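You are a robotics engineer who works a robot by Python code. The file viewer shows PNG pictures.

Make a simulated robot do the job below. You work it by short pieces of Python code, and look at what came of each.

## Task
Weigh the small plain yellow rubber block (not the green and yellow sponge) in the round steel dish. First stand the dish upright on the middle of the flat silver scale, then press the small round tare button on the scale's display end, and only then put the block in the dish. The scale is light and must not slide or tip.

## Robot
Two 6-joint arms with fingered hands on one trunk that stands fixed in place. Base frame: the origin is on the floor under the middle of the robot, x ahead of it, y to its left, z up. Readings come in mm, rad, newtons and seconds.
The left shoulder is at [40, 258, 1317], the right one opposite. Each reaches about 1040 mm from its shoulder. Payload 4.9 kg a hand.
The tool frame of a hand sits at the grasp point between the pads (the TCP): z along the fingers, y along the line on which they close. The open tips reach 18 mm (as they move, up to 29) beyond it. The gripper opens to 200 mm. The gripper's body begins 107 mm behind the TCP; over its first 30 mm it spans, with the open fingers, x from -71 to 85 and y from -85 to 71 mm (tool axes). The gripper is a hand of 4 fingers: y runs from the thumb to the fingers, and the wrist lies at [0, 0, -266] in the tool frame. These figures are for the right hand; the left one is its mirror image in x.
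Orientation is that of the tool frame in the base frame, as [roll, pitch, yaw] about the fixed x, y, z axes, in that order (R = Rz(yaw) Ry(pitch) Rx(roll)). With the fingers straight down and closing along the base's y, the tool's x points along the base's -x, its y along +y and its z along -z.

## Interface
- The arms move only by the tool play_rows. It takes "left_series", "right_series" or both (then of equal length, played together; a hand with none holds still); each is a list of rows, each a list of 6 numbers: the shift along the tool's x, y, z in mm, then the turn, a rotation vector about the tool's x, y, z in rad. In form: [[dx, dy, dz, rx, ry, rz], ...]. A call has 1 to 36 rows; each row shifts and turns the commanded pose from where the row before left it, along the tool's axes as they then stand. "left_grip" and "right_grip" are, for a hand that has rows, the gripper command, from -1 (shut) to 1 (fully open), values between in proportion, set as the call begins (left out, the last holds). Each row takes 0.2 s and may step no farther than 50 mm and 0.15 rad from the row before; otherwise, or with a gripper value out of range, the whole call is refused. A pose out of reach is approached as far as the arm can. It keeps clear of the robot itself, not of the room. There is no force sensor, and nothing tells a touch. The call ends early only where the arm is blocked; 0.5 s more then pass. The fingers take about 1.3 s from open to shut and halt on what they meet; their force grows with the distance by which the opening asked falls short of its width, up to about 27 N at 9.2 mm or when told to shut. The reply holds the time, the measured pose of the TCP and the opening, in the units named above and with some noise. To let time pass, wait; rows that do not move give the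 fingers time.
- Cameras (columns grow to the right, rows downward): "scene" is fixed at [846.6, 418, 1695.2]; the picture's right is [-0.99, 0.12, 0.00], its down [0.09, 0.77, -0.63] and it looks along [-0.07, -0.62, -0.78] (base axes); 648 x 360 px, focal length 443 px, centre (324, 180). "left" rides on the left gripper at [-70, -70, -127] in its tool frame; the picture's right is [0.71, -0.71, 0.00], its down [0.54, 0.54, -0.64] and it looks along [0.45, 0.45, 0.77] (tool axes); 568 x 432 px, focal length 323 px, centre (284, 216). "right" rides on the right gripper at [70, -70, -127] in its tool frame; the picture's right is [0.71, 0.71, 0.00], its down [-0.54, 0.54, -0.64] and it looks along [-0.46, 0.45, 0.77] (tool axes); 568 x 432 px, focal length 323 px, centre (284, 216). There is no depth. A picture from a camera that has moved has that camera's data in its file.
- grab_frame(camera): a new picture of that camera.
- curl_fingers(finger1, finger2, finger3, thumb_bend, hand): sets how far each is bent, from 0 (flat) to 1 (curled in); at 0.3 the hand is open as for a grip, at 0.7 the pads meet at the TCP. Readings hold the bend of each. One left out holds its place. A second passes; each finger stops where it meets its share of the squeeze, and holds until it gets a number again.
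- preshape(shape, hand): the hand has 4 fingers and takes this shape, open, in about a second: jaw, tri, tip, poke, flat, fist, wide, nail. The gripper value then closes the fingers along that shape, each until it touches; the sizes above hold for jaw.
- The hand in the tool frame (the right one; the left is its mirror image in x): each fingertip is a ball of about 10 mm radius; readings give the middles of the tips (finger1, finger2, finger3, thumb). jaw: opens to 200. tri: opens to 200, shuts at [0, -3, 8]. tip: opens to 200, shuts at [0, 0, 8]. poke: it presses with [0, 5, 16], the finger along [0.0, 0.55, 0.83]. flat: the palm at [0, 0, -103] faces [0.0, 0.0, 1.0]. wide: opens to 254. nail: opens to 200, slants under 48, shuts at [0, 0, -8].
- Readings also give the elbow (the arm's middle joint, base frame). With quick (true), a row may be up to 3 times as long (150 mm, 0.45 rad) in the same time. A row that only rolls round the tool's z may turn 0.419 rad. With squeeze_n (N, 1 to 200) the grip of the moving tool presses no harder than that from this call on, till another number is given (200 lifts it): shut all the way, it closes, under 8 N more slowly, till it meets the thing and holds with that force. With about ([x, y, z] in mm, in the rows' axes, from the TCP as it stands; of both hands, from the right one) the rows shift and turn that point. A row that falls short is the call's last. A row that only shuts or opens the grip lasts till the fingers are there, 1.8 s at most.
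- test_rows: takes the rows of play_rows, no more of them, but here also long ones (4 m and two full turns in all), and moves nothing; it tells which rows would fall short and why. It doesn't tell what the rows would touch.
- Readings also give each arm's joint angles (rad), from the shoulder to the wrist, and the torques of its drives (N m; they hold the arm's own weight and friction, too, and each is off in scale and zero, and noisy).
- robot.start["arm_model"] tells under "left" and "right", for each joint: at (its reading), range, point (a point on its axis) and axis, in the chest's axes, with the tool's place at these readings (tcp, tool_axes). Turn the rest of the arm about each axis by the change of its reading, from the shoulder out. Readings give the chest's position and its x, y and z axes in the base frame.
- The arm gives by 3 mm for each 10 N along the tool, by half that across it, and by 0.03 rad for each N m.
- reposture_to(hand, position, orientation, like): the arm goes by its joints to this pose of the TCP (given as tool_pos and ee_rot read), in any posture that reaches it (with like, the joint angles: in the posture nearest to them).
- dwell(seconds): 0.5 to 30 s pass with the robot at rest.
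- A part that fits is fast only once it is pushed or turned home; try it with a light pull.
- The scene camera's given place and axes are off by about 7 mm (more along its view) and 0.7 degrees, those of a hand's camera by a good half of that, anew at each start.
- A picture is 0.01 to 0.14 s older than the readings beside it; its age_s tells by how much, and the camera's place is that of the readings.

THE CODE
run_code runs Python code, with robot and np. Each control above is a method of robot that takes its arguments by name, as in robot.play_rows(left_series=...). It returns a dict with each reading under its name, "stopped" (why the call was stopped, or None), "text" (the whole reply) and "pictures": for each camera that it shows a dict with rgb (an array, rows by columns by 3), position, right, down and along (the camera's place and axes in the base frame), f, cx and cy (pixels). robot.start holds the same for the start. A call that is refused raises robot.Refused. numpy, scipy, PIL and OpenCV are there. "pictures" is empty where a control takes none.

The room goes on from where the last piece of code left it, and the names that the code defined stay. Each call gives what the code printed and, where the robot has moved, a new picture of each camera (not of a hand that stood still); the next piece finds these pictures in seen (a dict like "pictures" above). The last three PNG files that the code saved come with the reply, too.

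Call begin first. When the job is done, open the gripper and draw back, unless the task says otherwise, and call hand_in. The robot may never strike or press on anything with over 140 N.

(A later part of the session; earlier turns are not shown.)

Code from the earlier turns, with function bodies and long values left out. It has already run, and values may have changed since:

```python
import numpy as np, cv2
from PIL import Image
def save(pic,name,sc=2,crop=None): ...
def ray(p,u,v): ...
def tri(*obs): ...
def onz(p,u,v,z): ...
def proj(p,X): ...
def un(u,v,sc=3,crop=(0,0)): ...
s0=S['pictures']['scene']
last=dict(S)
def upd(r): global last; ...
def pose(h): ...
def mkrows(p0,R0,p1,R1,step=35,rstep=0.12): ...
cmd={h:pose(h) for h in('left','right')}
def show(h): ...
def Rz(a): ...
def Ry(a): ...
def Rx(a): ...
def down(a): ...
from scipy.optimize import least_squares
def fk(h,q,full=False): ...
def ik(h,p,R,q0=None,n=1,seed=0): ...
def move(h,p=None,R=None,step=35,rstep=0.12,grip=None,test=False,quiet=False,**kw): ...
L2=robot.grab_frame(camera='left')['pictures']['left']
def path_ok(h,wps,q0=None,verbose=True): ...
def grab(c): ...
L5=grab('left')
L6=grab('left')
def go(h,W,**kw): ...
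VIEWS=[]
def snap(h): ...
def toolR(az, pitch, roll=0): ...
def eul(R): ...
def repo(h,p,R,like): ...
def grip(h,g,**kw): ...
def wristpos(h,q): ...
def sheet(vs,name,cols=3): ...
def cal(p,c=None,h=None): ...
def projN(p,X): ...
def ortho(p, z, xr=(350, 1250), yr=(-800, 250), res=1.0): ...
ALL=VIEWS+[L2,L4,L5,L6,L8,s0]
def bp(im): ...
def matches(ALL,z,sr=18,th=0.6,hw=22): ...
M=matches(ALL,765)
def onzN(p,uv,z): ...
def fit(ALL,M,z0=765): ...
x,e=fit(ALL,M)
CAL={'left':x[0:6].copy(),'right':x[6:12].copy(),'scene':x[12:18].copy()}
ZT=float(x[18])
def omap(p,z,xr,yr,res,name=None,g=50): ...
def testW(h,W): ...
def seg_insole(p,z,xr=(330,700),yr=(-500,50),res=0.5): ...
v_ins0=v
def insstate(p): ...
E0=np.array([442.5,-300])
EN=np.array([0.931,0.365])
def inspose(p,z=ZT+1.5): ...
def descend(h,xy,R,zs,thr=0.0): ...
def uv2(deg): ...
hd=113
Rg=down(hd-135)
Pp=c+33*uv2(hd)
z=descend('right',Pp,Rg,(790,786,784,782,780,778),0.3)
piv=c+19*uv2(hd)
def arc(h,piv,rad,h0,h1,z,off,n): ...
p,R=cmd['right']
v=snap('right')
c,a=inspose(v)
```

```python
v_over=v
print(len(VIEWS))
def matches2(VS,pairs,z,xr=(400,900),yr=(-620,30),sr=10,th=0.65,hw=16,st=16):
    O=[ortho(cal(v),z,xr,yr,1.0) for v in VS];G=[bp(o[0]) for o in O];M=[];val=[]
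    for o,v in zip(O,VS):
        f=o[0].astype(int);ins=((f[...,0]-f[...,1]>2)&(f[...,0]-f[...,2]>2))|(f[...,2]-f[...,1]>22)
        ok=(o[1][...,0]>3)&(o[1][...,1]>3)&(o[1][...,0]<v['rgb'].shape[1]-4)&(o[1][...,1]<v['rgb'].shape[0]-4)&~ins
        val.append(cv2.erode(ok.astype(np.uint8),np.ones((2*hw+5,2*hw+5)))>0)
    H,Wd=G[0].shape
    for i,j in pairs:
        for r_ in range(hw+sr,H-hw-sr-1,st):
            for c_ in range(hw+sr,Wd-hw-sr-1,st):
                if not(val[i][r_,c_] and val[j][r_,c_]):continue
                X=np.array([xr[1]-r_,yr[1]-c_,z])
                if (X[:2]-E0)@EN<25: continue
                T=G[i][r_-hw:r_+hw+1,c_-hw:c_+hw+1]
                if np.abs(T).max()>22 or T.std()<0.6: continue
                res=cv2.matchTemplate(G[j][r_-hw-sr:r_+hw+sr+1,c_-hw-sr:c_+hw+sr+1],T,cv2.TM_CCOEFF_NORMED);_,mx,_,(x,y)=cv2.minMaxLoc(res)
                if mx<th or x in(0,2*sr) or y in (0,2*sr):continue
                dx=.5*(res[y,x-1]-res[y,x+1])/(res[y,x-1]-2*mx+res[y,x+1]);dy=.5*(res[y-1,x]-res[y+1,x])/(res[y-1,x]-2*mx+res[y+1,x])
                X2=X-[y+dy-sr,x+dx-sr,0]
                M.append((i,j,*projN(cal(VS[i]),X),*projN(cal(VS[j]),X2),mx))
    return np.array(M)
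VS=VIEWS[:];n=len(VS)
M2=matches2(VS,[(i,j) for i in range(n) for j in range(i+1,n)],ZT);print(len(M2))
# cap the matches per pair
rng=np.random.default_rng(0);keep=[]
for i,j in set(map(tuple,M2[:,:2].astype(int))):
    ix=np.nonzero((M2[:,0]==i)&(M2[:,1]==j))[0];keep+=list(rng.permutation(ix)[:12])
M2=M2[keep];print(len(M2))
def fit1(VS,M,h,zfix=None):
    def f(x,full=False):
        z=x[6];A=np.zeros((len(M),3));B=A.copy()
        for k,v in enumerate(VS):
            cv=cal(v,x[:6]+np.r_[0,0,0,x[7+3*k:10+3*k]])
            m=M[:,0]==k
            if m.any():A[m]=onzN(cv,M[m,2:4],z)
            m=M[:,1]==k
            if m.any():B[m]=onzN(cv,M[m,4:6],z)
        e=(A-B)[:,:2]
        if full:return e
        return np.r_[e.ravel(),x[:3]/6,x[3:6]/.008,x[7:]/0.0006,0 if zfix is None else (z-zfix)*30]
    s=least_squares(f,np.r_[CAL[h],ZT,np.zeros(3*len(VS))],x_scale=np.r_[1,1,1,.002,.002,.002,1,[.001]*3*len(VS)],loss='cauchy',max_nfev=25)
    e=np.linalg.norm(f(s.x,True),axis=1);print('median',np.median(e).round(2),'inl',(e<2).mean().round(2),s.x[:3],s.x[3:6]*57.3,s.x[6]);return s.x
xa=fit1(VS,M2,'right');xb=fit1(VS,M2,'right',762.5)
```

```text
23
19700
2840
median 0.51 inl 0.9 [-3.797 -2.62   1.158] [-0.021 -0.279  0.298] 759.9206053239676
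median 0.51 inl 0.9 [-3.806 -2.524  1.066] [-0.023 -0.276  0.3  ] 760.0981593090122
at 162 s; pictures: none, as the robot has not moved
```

```python
CAL['right']=xb[:6].copy();ZT=760.3
Mk=M[e<2.5][::3]
def fit2():
    def f(x,full=False):
        C={'left':x[0:6],'right':CAL['right'],'scene':x[6:12]};z=ZT
        A=np.zeros((len(Mk),3));B=A.copy()
        for k,v in enumerate(ALL):
            cv=cal(v,C[v['h']]+np.r_[0,0,0,x[12+3*k:15+3*k]])
            m=Mk[:,0]==k
            if m.any():A[m]=onzN(cv,Mk[m,2:4],z)
            m=Mk[:,1]==k
            if m.any():B[m]=onzN(cv,Mk[m,4:6],z)
        e=(A-B)[:,:2]
        if full:return e
        return np.r_[e.ravel(),x[0:3]/2,x[3:6]/.004,x[6:9]/6,x[9:12]/.008,x[12:]/0.0005]
    s=least_squares(f,np.r_[CAL['left'],CAL['scene'],np.zeros(3*len(ALL))],x_scale=np.r_[[1,1,1,.002,.002,.002]*2,[.001]*3*len(ALL)],loss='cauchy',max_nfev=30)
    print(np.median(np.linalg.norm(f(s.x,True),axis=1)),s.x[:12].reshape(2,6)*[1,1,1,57.3,57.3,57.3]);return s.x
xc=fit2();CAL['left']=xc[:6].copy();CAL['scene']=xc[6:12].copy()
for k in (2,3,5): inspose(VIEWS[k],ZT+1.5)
INS0=inspose(v_ins0,ZT+1.5)
c,a=inspose(v_over,ZT+1.5)
cs={'A':((360,355),(648,1006),(1062,395),(1014,300)),'B':((497,330),(614,968),(1018,427),(953,342)),'C':((503,478),(693,951),(1002,369),(927,258)),'D':((360,498),(723,988),(1046,334),(992,212))}
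for n_,(a_,b_,c_,d_) in cs.items(): print(n_,tri((cal(s0),*un(*a_,6,(100,240))),(cal(L2),*un(*b_)),(cal(L5),*un(*c_)),(cal(L6),*un(*d_))))
Image.fromarray(np.vstack([omap(v_over,ZT+1,(380,580),(-450,-100),0.3),omap(VIEWS[3],ZT+1,(380,580),(-450,-100),0.3)])).save('a.png')
```

```text
0.5498685632146769 [[  1.045  -3.381  -2.562   0.086  -0.33   -0.334]
 [  7.827   4.425 -11.452  -0.695   0.319   0.57 ]]
insole [ 490.3 -266.8] heading 112.5 s -112.1 136.4
insole [ 491.8 -265.8] heading 112.6 s -112.3 136.6
insole [ 493.4 -266.3] heading 112.6 s -111.4 135.7
insole [ 491.1 -266. ] heading 112.4 s -113.9 137.7
insole [ 473.8 -252.6] heading 63.2 s -113.2 136.8
A (array([1147.8,   -4.5,  780.5]), [0.2, 0.6, 1.9, 1.9])
B (array([1099.1,   -7. ,  782.2]), [0.6, 1.2, 2.2, 1.0])
C (array([1093. ,   46.4,  783.3]), [2.9, 2.7, 3.8, 2.0])
D (array([1143.5,   47.9,  778.3]), [0.3, 1.3, 2.0, 0.4])
at 162 s; pictures: a.png
```

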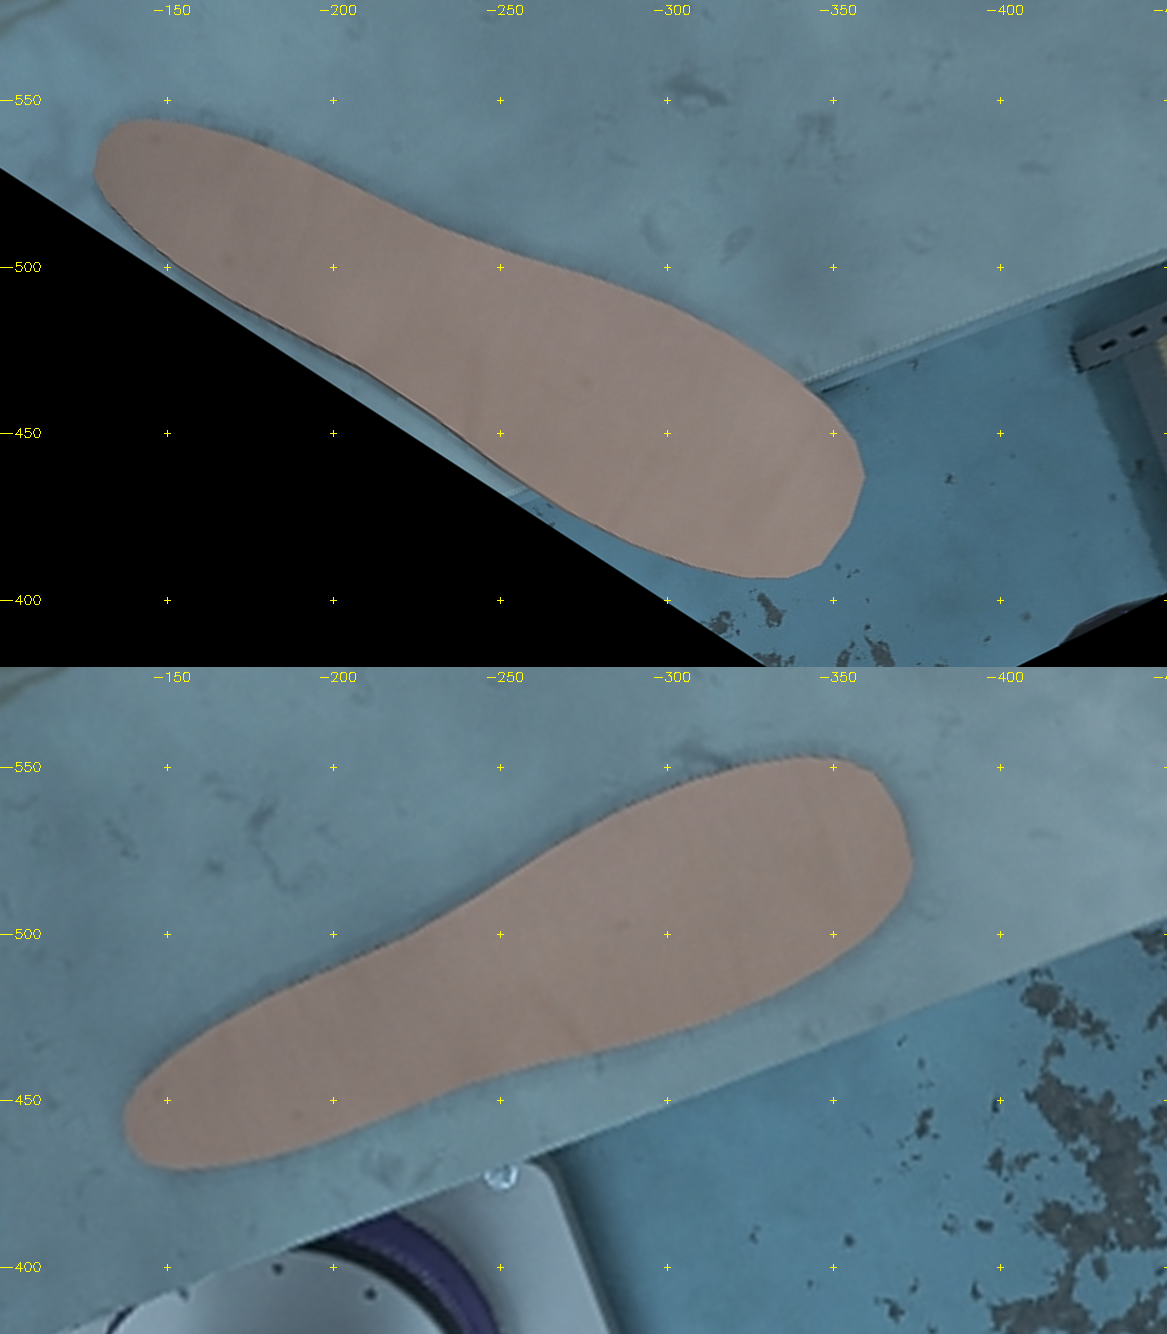

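```python
E0=np.array([449.5,-300]);hd=63.2;a=uv2(hd);toe=c-113.2*a
upd(robot.preshape(shape='jaw',hand='right'));grip('right',-0.55)
Rp=toolR(hd,10,-135);zi=ZT+1
Ppin=np.r_[toe+12.5*a,zi]-8*Rp[:,2];print(Ppin)
Ppre=Ppin-90*np.r_[a,0]
W=[([430,-400,900],toolR(45,55,-135)),([385,-430,840],toolR(hd,25,-135)),(Ppre,Rp)]
path_ok('right',W+[(Ppin,Rp)]);testW('right',W+[(Ppin,Rp)]);
```

```text
right gap 44.0 tips [[31.5, -0.4, 7.8], [0.2, 31.3, 7.8], [-31.1, 0.3, 7.7], [0.1, -32.3, 7.7]] bend [0.62, 0.61, 0.61, 0.61]
[ 424.861 -349.501  762.689]
[ 430. -400.  900.] [-0.559  1.571  0.     2.018  1.832 -0.678  1.998] worst 56.9 elbow [  67. -632. 1300.]
[ 385. -430.  840.] [-0.57   1.141  0.     1.526  2.862 -1.216  0.697] worst 61.4 elbow [ -17. -598. 1168.]
[ 384.282 -429.834  762.689] [-0.298  0.77   0.     1.13   2.862 -1.654  0.716] worst 61.4 elbow [  -8. -518. 1051.]
[ 424.861 -349.501  762.689] [-0.293  0.671  0.     1.271  2.736 -1.503  0.728] worst 61.4 elbow [ -14. -491. 1028.]
right hand would fall short: row 1, 2, 3, 4 (row 1: the arm can't take that pose from this posture; short by 46.0 mm and 0.576 rad; another posture of the arm reaches the last pose)
at 166 s; pictures: scene, right
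```

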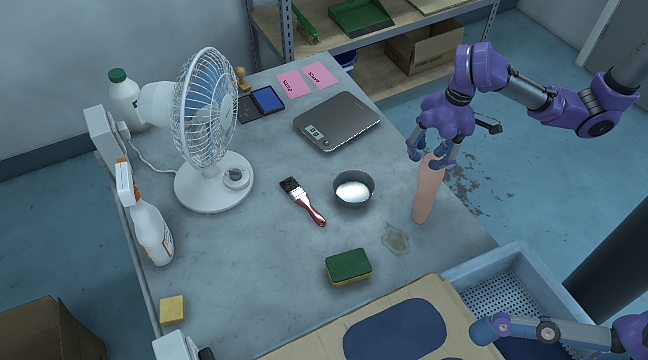

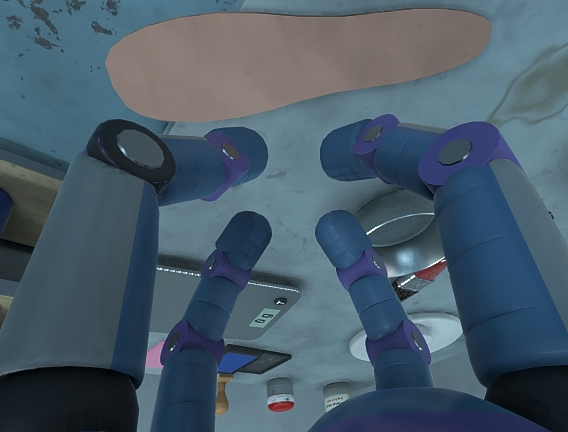

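```python
def jpath(h,qs,n=12):
    out=[]
    for q0,q1 in zip(qs[:-1],qs[1:]):
        for t in np.linspace(0,1,n+1)[1:]: out.append(np.array(q0)+(np.array(q1)-np.array(q0))*t)
    return out
qg,_=ik('right',Ppin,Rp,[-0.293,0.671,0,1.271,2.736,-1.503,0.728])
Ppre=Ppin-45*np.r_[a,0];qpre,e_=ik('right',Ppre,Rp,qg);print(qg,qpre,e_)
Pup=Ppre+[0,0,70];Rup=toolR(hd-8,20,-135);qup,e_=ik('right',Pup,Rup,qpre);print(qup,e_)
q0=np.array(last['right_joint angles'])
JP=jpath('right',[q0,qup],10)
for q in JP:
    p_,R_,pts=fk('right',q,True);print(p_.round(),R_[:,2].round(2),'cam',(p_+R_@[70,-70,-127]).round(),'edge d',round((p_[:2]-E0)@EN))
```

```text
[-0.293  0.671  0.     1.271  2.736 -1.503  0.728] [-0.315  0.732  0.     1.205  2.844 -1.582  0.703] 0.0
[-0.61   1.049  0.     1.627  2.862 -0.997  0.597] 23.5
[ 467. -244.  831.] [ 0.11  0.18 -0.98] cam [ 367. -217.  955.] edge d 36
[ 438. -223.  805.] [ 0.04  0.36 -0.93] cam [ 348. -220.  938.] edge d 17
[ 408. -208.  791.] [-0.02  0.52 -0.85] cam [ 329. -227.  931.] edge d -6
[ 382. -202.  789.] [-0.05  0.67 -0.74] cam [ 315. -239.  930.] edge d -27
[ 365. -205.  795.] [-0.04  0.78 -0.62] cam [ 308. -258.  935.] edge d -44
[ 359. -218.  805.] [ 0.01  0.86 -0.51] cam [ 309. -283.  943.] edge d -55
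[ 364. -242.  815.] [ 0.1   0.9  -0.41] cam [ 317. -315.  951.] edge d -59
[ 377. -278.  822.] [ 0.23  0.91 -0.35] cam [ 333. -354.  956.] edge d -59
[ 397. -325.  823.] [ 0.37  0.87 -0.33] cam [ 353. -400.  958.] edge d -58
[ 419. -382.  818.] [ 0.51  0.78 -0.36] cam [ 374. -453.  956.] edge d -59
at 166 s; pictures: none, as the robot has not moved
```

```python
Ppre=Ppin-42*np.r_[a,0]
W=[([475,-280,865],toolR(40,60,-135)),([465,-310,845],toolR(55,35,-135)),([425,-385,825],toolR(66,22,-135)),([406,-395,800],toolR(66,18,-135)),(Ppre+[0,0,8],toolR(hd,14,-135))]
W2=[(Ppin,Rp),(Ppin+[0,0,40],toolR(hd,8,-135)),([520,-330,880],toolR(50,10,-135)),([600,-260,980],toolR(20,15,-135)),([760,-130,980],toolR(14,20,-135)),([950,-27,910],toolR(14,32,-135))]
path_ok('right',W+W2);testW('right',W+W2);
```

```text
[ 475. -280.  865.] [-0.243  0.671  0.     2.181  1.297 -1.565  2.494] worst 0 elbow [   1. -491. 1025.]
[ 465. -310.  845.] [-0.502  1.039  0.     1.923  2.058 -0.755  1.307] worst 0 elbow [ -23. -580. 1135.]
[ 425. -385.  825.] [-0.457  1.     0.     1.54   2.732 -1.253  0.788] worst 0 elbow [ -20. -573. 1122.]
[ 406. -395.  800.] [-0.43   0.911  0.     1.421  2.791 -1.392  0.738] worst 0 elbow [ -26. -553. 1095.]
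[ 405.924 -386.989  770.689] [-0.374  0.788  0.     1.313  2.79  -1.458  0.704] worst 0 elbow [ -26. -523. 1060.]
[ 424.861 -349.501  762.689] [-0.293  0.671  0.     1.271  2.736 -1.503  0.728] worst 0 elbow [ -14. -491. 1028.]
[ 424.861 -349.501  802.689] [-0.358  0.745  0.     1.38   2.821 -1.449  0.726] worst 0 elbow [ -26. -512. 1048.]
[ 520. -330.  880.] [-0.367  0.823  0.     1.658  2.672 -0.923  0.769] worst 0 elbow [ -21. -532. 1068.]
[ 600. -260.  980.] [-0.3    0.506  0.     2.145  0.796 -0.55   2.331] worst 0 elbow [ -26. -439.  995.]
[ 760. -130.  980.] [ 0.171 -0.207  0.     1.759  0.41  -0.883  2.194] worst 0 elbow [ 134. -182.  963.]
[950. -27. 910.] [ 0.931 -0.243  0.     0.515  0.05  -0.521  2.415] worst 0 elbow [ 349. -169. 1127.]
right hand would fall short: row 10, 11 (row 10: the arm would meet the robot's body; short by 29.0 mm and 0.017 rad; another posture of the arm reaches the last pose)
at 166 s; pictures: scene
```

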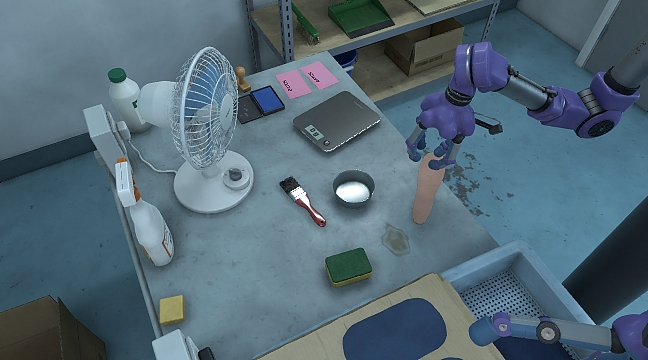

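```python
go('right',W[:3],step=25,rstep=0.1)
go('right',W[3:],step=12,rstep=0.05)
v=snap('right')
def draw(p,pts,name,sc=3,crop=None,col=(255,255,0)):
    im=np.asarray(p['rgb']).astype(np.uint8);x0,y0=(crop[:2] if crop else (0,0))
    if crop: im=im[crop[1]:crop[3],crop[0]:crop[2]]
    im=cv2.resize(im,None,fx=sc,fy=sc,interpolation=cv2.INTER_CUBIC).copy()
    for X in pts:
        u=(projN(cal(p),X)-[x0,y0]+.5)*sc-.5;cv2.drawMarker(im,(int(u[0]),int(u[1])),col,cv2.MARKER_CROSS,12,1)
    if name: Image.fromarray(im).save(name)
    return im
p_,R_=pose('right')
draw(v,[np.r_[toe,zi],np.r_[c+136.8*a,zi]]+[p_+R_@np.array(t) for t in last['right_fingertips']],'a.png');
```

```text
right t 173.5 pos [425.6, -382.9, 824.7] rot [-2.091, -0.719, -0.057] gap 45.2 q [-0.461, 1.0, 0.0, 1.543, 2.733, -1.25, 0.78] elbow [-16.7, -571.6, 1123.7] stopped None
right t 175.5 pos [406.1, -385.3, 770.2] rot [-1.918, -0.757, -0.218] gap 45.2 q [-0.372, 0.787, 0.0, 1.314, 2.78, -1.459, 0.705] elbow [-24.2, -521.1, 1061.2] stopped None
at 175 s; pictures: scene, right, a.png
```

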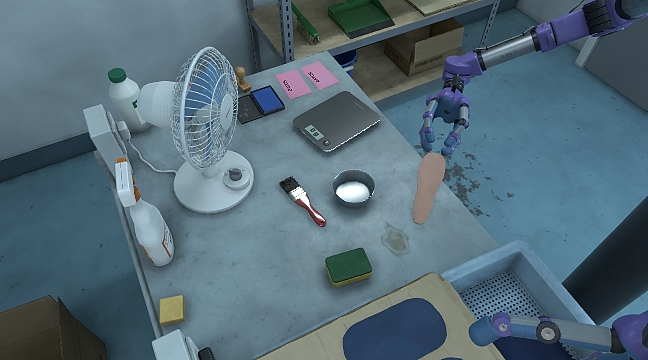

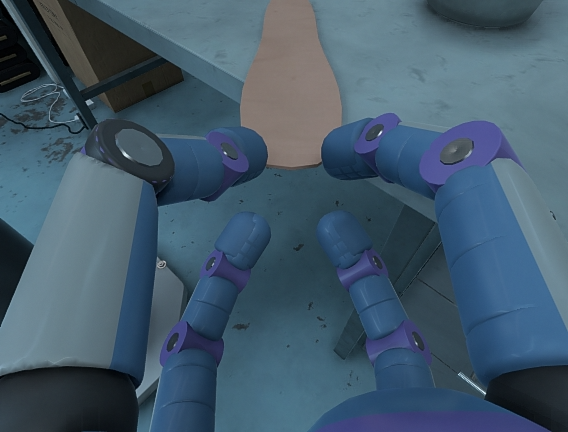

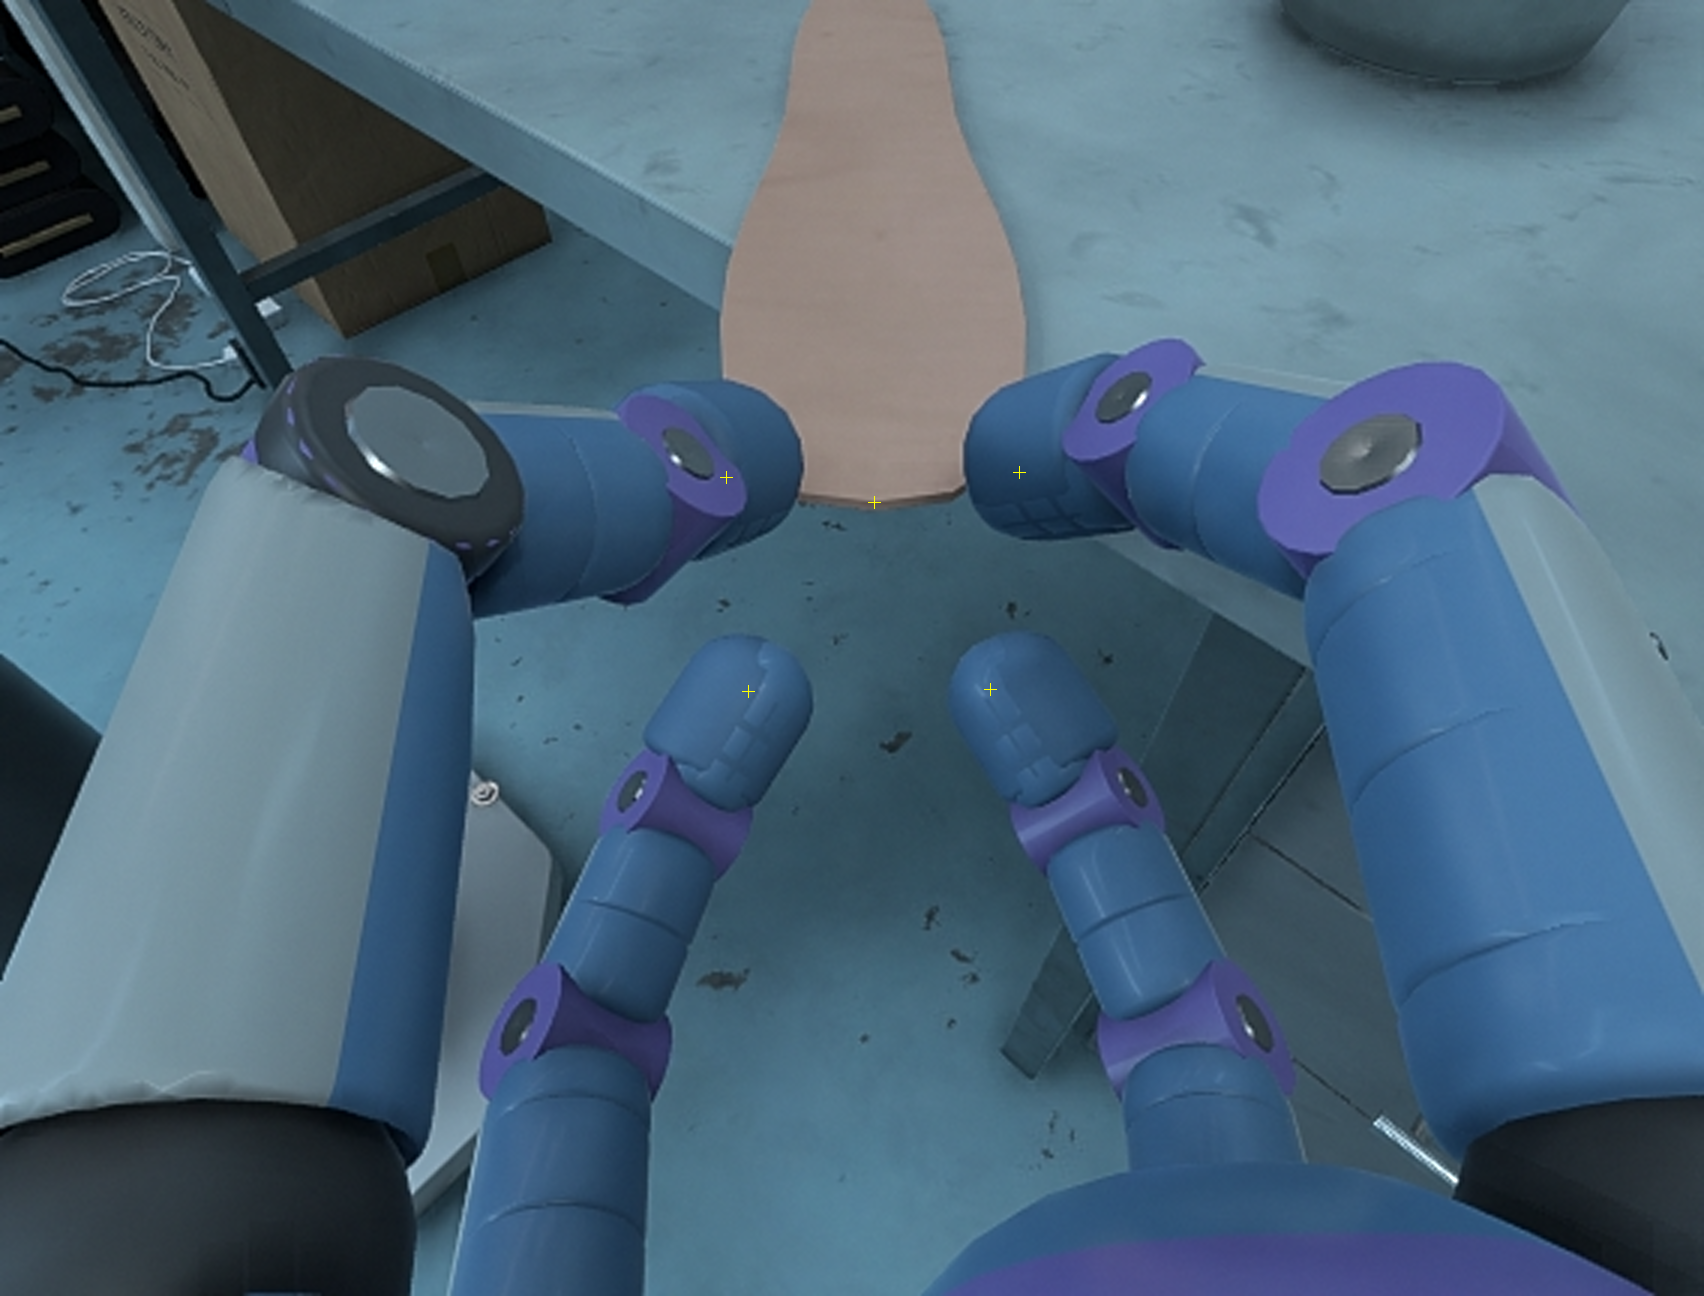

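```python
Rp=toolR(hd,8,-135);Ppin=np.r_[toe+13*a,zi]-8*Rp[:,2]
move('right',Ppin,Rp,step=8,rstep=0.04)
err=Ppin-pose('right')[0];print(err)
if np.abs(err).max()>1: move('right',Ppin+0.8*err)
grip('right',-0.8)
v1=snap('right')
grip('right',-1,squeeze_n=200);r=upd(robot.dwell(seconds=1));print(r['right_finger_gap'],r['right_fingertips']);show('right')
v=snap('right');save(v,'a.png',3)
```

```text
right t 177.1 pos [425.7, -348.6, 760.8] rot [-1.773, -0.773, -0.318] gap 45.2 q [-0.271, 0.653, 0.0, 1.23, 2.761, -1.555, 0.731] elbow [-7.9, -484.8, 1022.1] stopped None
[-0.633 -0.494  1.613]
right t 177.7 pos [425.3, -349.8, 763.3] rot [-1.775, -0.773, -0.317] gap 45.2 q [-0.276, 0.658, 0.0, 1.236, 2.765, -1.552, 0.731] elbow [-8.9, -485.2, 1024.3] stopped None
right gap 21.8 tips [[13.1, 0.5, 4.2], [-0.3, 14.3, 3.3], [-12.6, -0.3, 4.4], [0.1, -14.8, 4.7]] bend [0.7, 0.7, 0.7, 0.66]
right gap 21.2 tips [[11.7, -1.9, 3.6], [-1.4, 10.3, 3.2], [-10.8, 0.8, 3.2], [-0.2, -12.2, 4.7]] bend [0.71, 0.71, 0.71, 0.66]
21.2 [[11.0, -2.2, 4.0], [-1.4, 10.3, 3.2], [-10.8, 0.8, 3.2], [-0.2, -12.2, 4.7]]
right t 180.7 pos [425.5, -349.6, 763.8] rot [-1.764, -0.775, -0.326] gap 21.2 q [-0.272, 0.654, 0.0, 1.232, 2.772, -1.557, 0.728] elbow [-7.9, -481.8, 1024.7] stopped None
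at 181 s; pictures: scene, right, a.png
```

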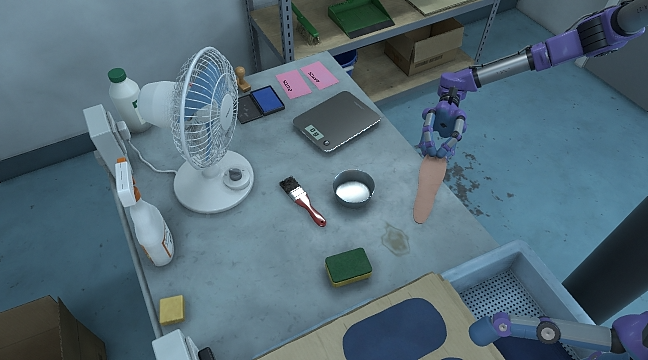

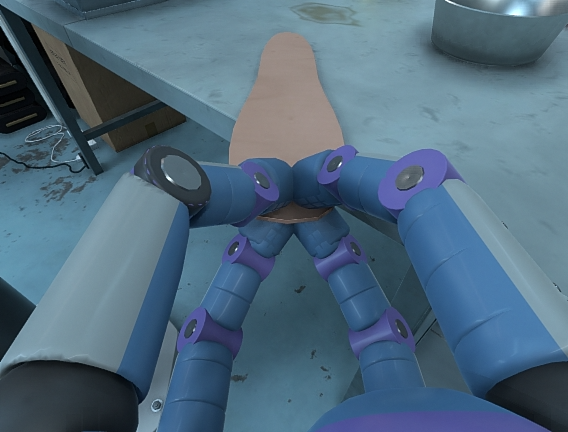

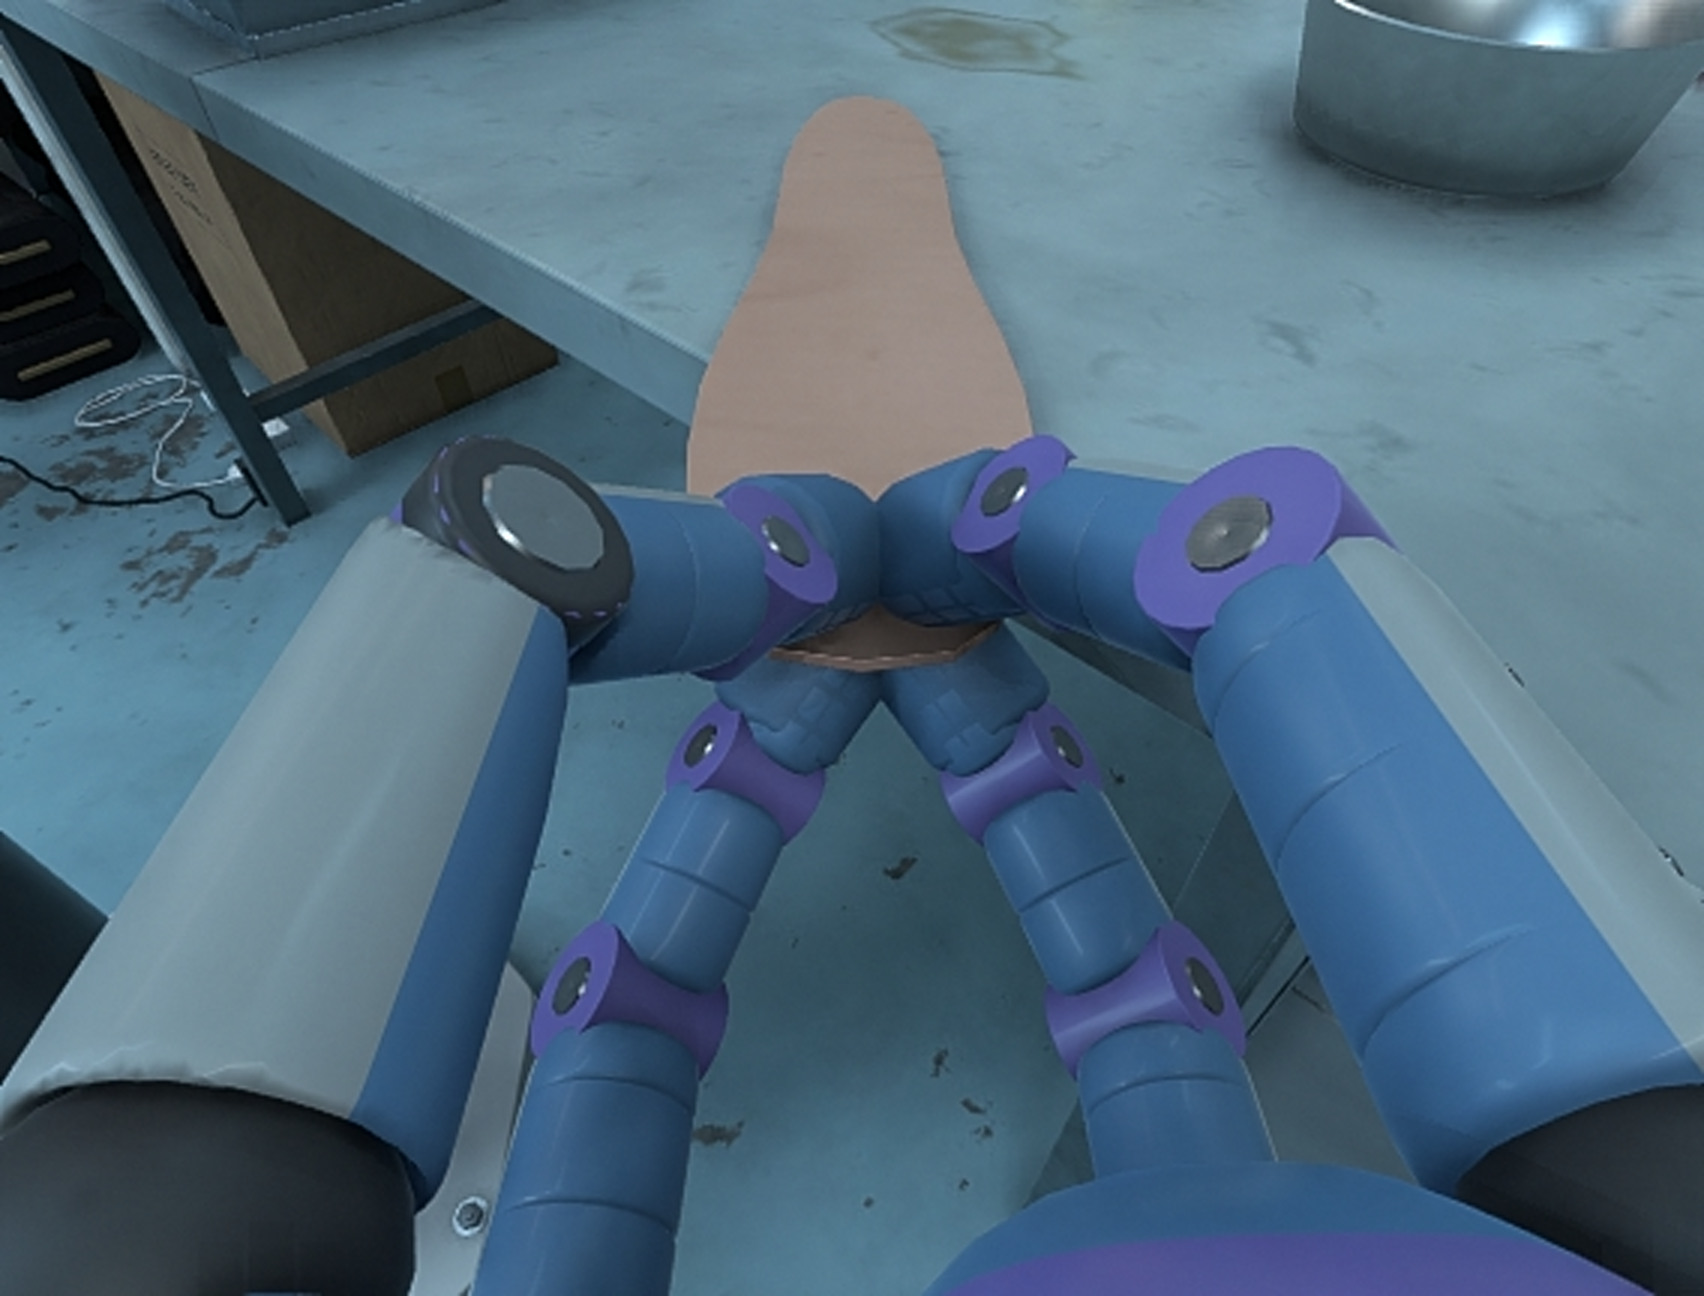

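```python
Pgr=cmd['right'][0].copy();Rgr=cmd['right'][1].copy()
move('right',Pgr+[0,0,20],toolR(hd,9,-135),step=5)
va=snap('right')
move('right',Pgr+np.r_[12*a,48],toolR(hd-3,8,-135),step=6)
r=upd(robot.dwell(seconds=1));print(r['right_finger_gap'],r['right_fingertips'])
v=snap('right');sv=grab('scene');sv['h']='scene'
p_,R_=pose('right')
draw(v,[p_+R_[:,2]*t for t in (100,200,244)],'a.png',2);draw(sv,[p_+R_[:,2]*t for t in (0,100,200,244)],'b.png',5,(330,80,540,280));
```

```text
right t 181.9 pos [424.4, -349.1, 783.3] rot [-1.792, -0.774, -0.309] gap 20.5 q [-0.33, 0.709, 0.0, 1.332, 2.777, -1.475, 0.726] elbow [-21.4, -500.9, 1037.0] stopped None
right t 183.5 pos [430.6, -338.0, 812.4] rot [-1.768, -0.78, -0.377] gap 20.3 q [-0.408, 0.757, 0.0, 1.463, 2.815, -1.326, 0.682] elbow [-39.3, -515.8, 1054.7] stopped None
20.2 [[11.3, -0.9, 2.9], [0.0, 10.5, 3.5], [-10.8, 0.8, 3.2], [-0.2, -12.2, 4.7]]
at 185 s; pictures: scene, right, a.png, b.png
```

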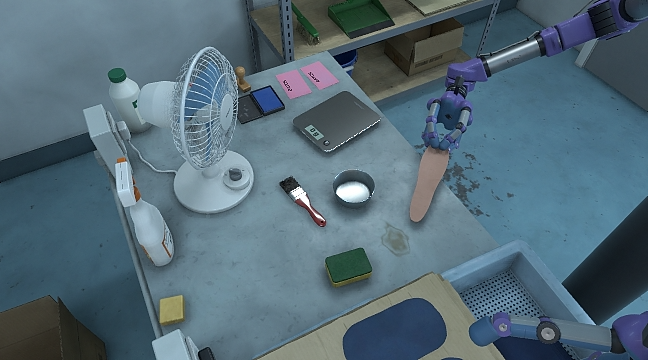

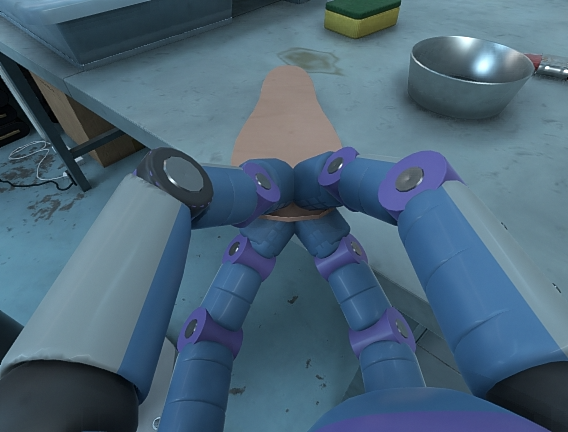

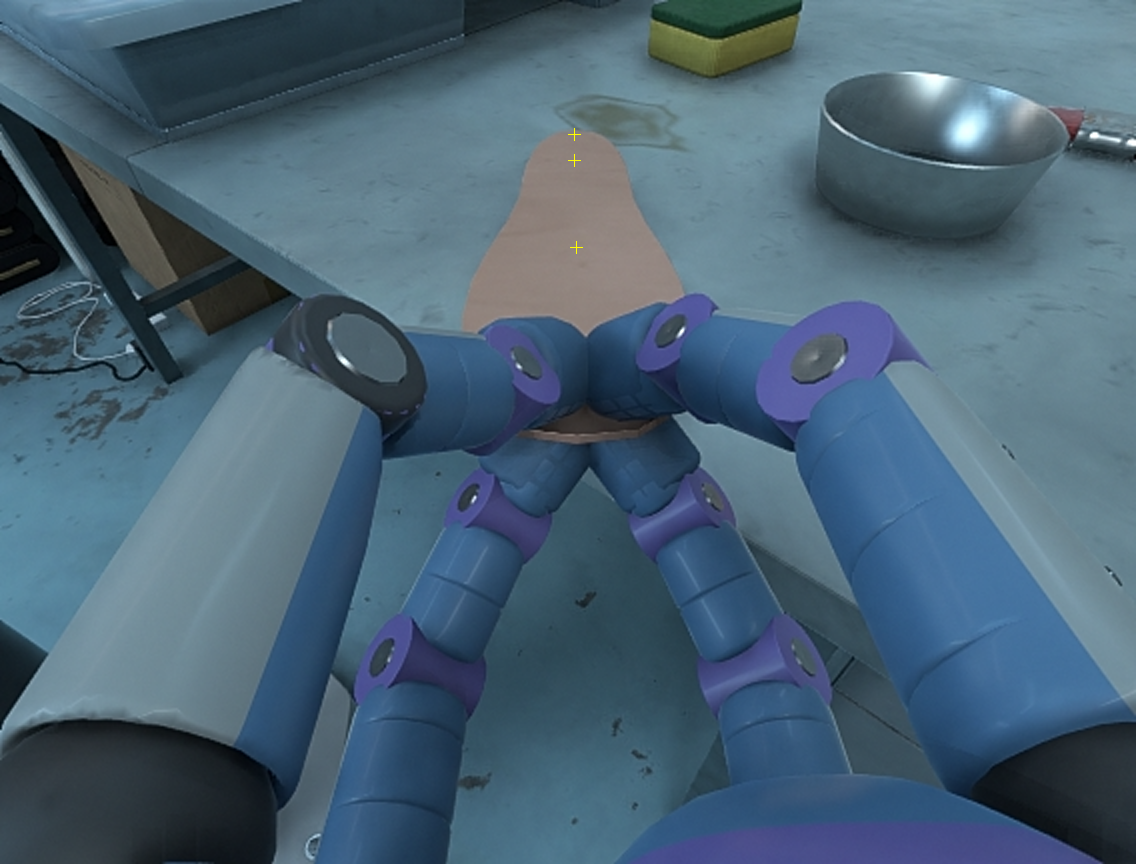

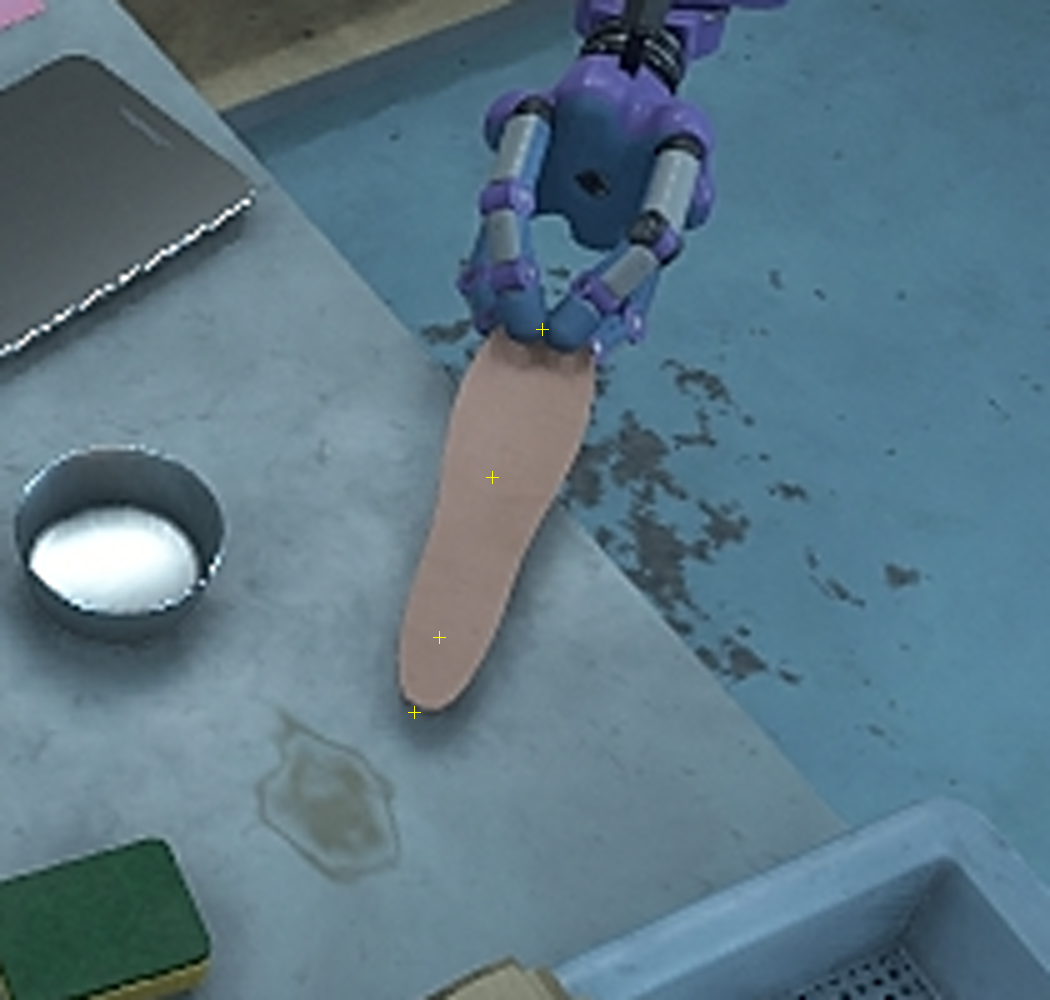

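```python
LT=243.
def plateR(az,pitch,eaz=None):
    z=np.r_[uv2(az)*np.cos(np.radians(pitch)),-np.sin(np.radians(pitch))]
    e=np.r_[uv2((az if eaz is None else eaz)+90),0];n=np.cross(z,e);n/=np.linalg.norm(n);n*=np.sign(n[2]);l=np.cross(z,n)
    return np.c_[(n+l)/2**.5,(l-n)/2**.5,z]
def TP(tip,az,pitch,eaz=None):
    R=plateR(az,pitch,eaz);return (np.array(tip,float)-LT*R[:,2],R)
print(np.abs(plateR(60,8)-toolR(60,8,-135)).max())
Wc=[([470,-330,850],plateR(55,9)),([530,-310,900],plateR(45,12)),([620,-250,960],plateR(30,18)),([780,-140,960],plateR(25,24)),TP([1120,10,830],17,26,8),TP([1157,22,800],14,28,5),TP([1157,22,774],14,32,5)]
Wr=[TP([1100,14,772],16,40,5),TP([1000,-15,770],22,48,12),TP([890,-60,770],25,52,18)]
path_ok('right',Wc+Wr);testW('right',Wc+Wr);
for p,R in Wc+Wr: print(p.round() if hasattr(p,'round') else p,(p+LT*R[:,2]).round(),np.linalg.norm(p-266*R[:,2]-[39.2,-258.5,1316.9]).round())
```

```text
2.220446049250313e-16
[ 470. -330.  850.] [-0.428  0.814  0.     1.6    2.779 -1.087  0.686] worst 0 elbow [ -37. -530. 1070.]
[ 530. -310.  900.] [-0.418  0.852  0.     1.805  2.546 -0.684  0.809] worst 0 elbow [ -31. -539. 1079.]
[ 620. -250.  960.] [-0.188  0.528  0.     2.009  1.243 -0.683  1.974] worst 0 elbow [  11. -447.  994.]
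[ 780. -140.  960.] [ 0.28  -0.041  0.     1.628  0.763 -1.015  2.074] worst 0 elbow [ 174. -243.  968.]
[911.136 -53.856 936.524] [ 0.655 -0.22   0.     0.998  0.293 -0.665  2.266] worst 0 elbow [ 287. -177. 1048.]
[948.817 -29.906 914.082] [ 0.867 -0.241  0.     0.597  0.064 -0.463  2.432] worst 0 elbow [ 337. -169. 1107.]
[957.046 -27.854 902.77 ] [ 1.019 -0.234  0.     0.338  0.027 -0.415  2.491] worst 0 elbow [ 366. -172. 1155.]
[921.062 -37.31  928.197] [ 0.852 -0.245  0.     0.776  0.192 -0.903  2.569] worst 0 elbow [ 333. -168. 1103.]
[849.241 -75.911 950.584] [ 0.693 -0.21   0.     1.182  0.443 -1.396  2.574] worst 0 elbow [ 298. -181. 1057.]
[ 754.411 -123.226  961.487] [ 0.491 -0.165  0.     1.582  0.644 -1.76   2.613] worst 0 elbow [ 242. -197. 1008.]
every row is in reach
[470, -330, 850] [ 608. -133.  812.] 584.0
[530, -310, 900] [ 698. -142.  849.] 529.0
[620, -250, 960] [ 820. -134.  885.] 469.0
[780, -140, 960] [981. -46. 861.] 577.0
[911. -54. 937.] [1120.   10.  830.] 708.0
[949. -30. 914.] [1157.   22.  800.] 756.0
[957. -28. 903.] [1157.   22.  774.] 771.0
[921. -37. 928.] [1100.   14.  772.] 738.0
[849. -76. 951.] [1000.  -15.  770.] 677.0
[ 754. -123.  961.] [890. -60. 770.] 589.0
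at 185 s; pictures: scene
```

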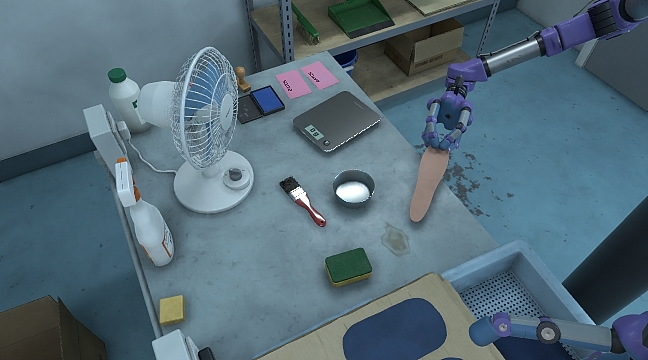

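```python
Ro=Rx(-5)@Ry(-35)@down(-232)
Wl=[([700,330,1150],Ry(-38)@down(-270)),([870,230,1070],Ro)]
go('left',Wl)
go('right',Wc[:5],step=18,rstep=0.06)
r=upd(robot.dwell(seconds=0.7));print(r['right_finger_gap'],r['right_fingertips'])
def look(pts=None,names=('a.png','b.png','c.png')):
    global vr,vl,vs
    vr=snap('right');vl=snap('left');vs=grab('scene');vs['h']='scene'
    p_,R_=pose('right');tip=p_+LT*R_[:,2];print('tip',tip.round(1))
    P=[tip]+list(pts if pts is not None else [])
    for v_,n_,hw,sc in ((vr,names[0],(110,70),6),(vl,names[1],(110,75),6),(vs,names[2],(90,60),7)):
        u=projN(cal(v_),(tip+BLK)/2).astype(int);H,W_=v_['rgb'].shape[:2]
        x0=int(np.clip(u[0]-hw[0],0,W_-2*hw[0]));y0=int(np.clip(u[1]-hw[1],0,H-2*hw[1]))
        draw(v_,P,n_,sc,(x0,y0,x0+2*hw[0],y0+2*hw[1]),(255,0,0))
BC=np.array([[1148,-4.5,780.5],[1099,-7,780.5],[1094.5,46,780.5],[1143.5,48,780.5]]);BLK=BC.mean(0)
look(BC)
```

```text
left t 188.6 pos [870.2, 229.5, 1073.2] rot [-2.697, -0.427, -0.976] gap 253.6 q [0.929, -0.017, 0.0, 1.166, 0.614, -1.798, -1.864] elbow [358.0, 251.9, 1117.1] stopped None
right t 198.2 pos [910.1, -52.4, 935.2] rot [-2.144, -0.633, -0.907] gap 21.0 q [0.648, -0.223, 0.0, 1.005, 0.291, -0.665, 2.262] elbow [285.7, -175.3, 1048.7] stopped None
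20.5 [[9.7, 0.4, 3.5], [-1.9, 10.6, 2.7], [-10.8, 0.8, 3.2], [0.4, -11.4, 3.6]]
tip [1119.    12.1  829.1]
at 199 s; pictures: scene, right, left, a.png, b.png, c.png
```

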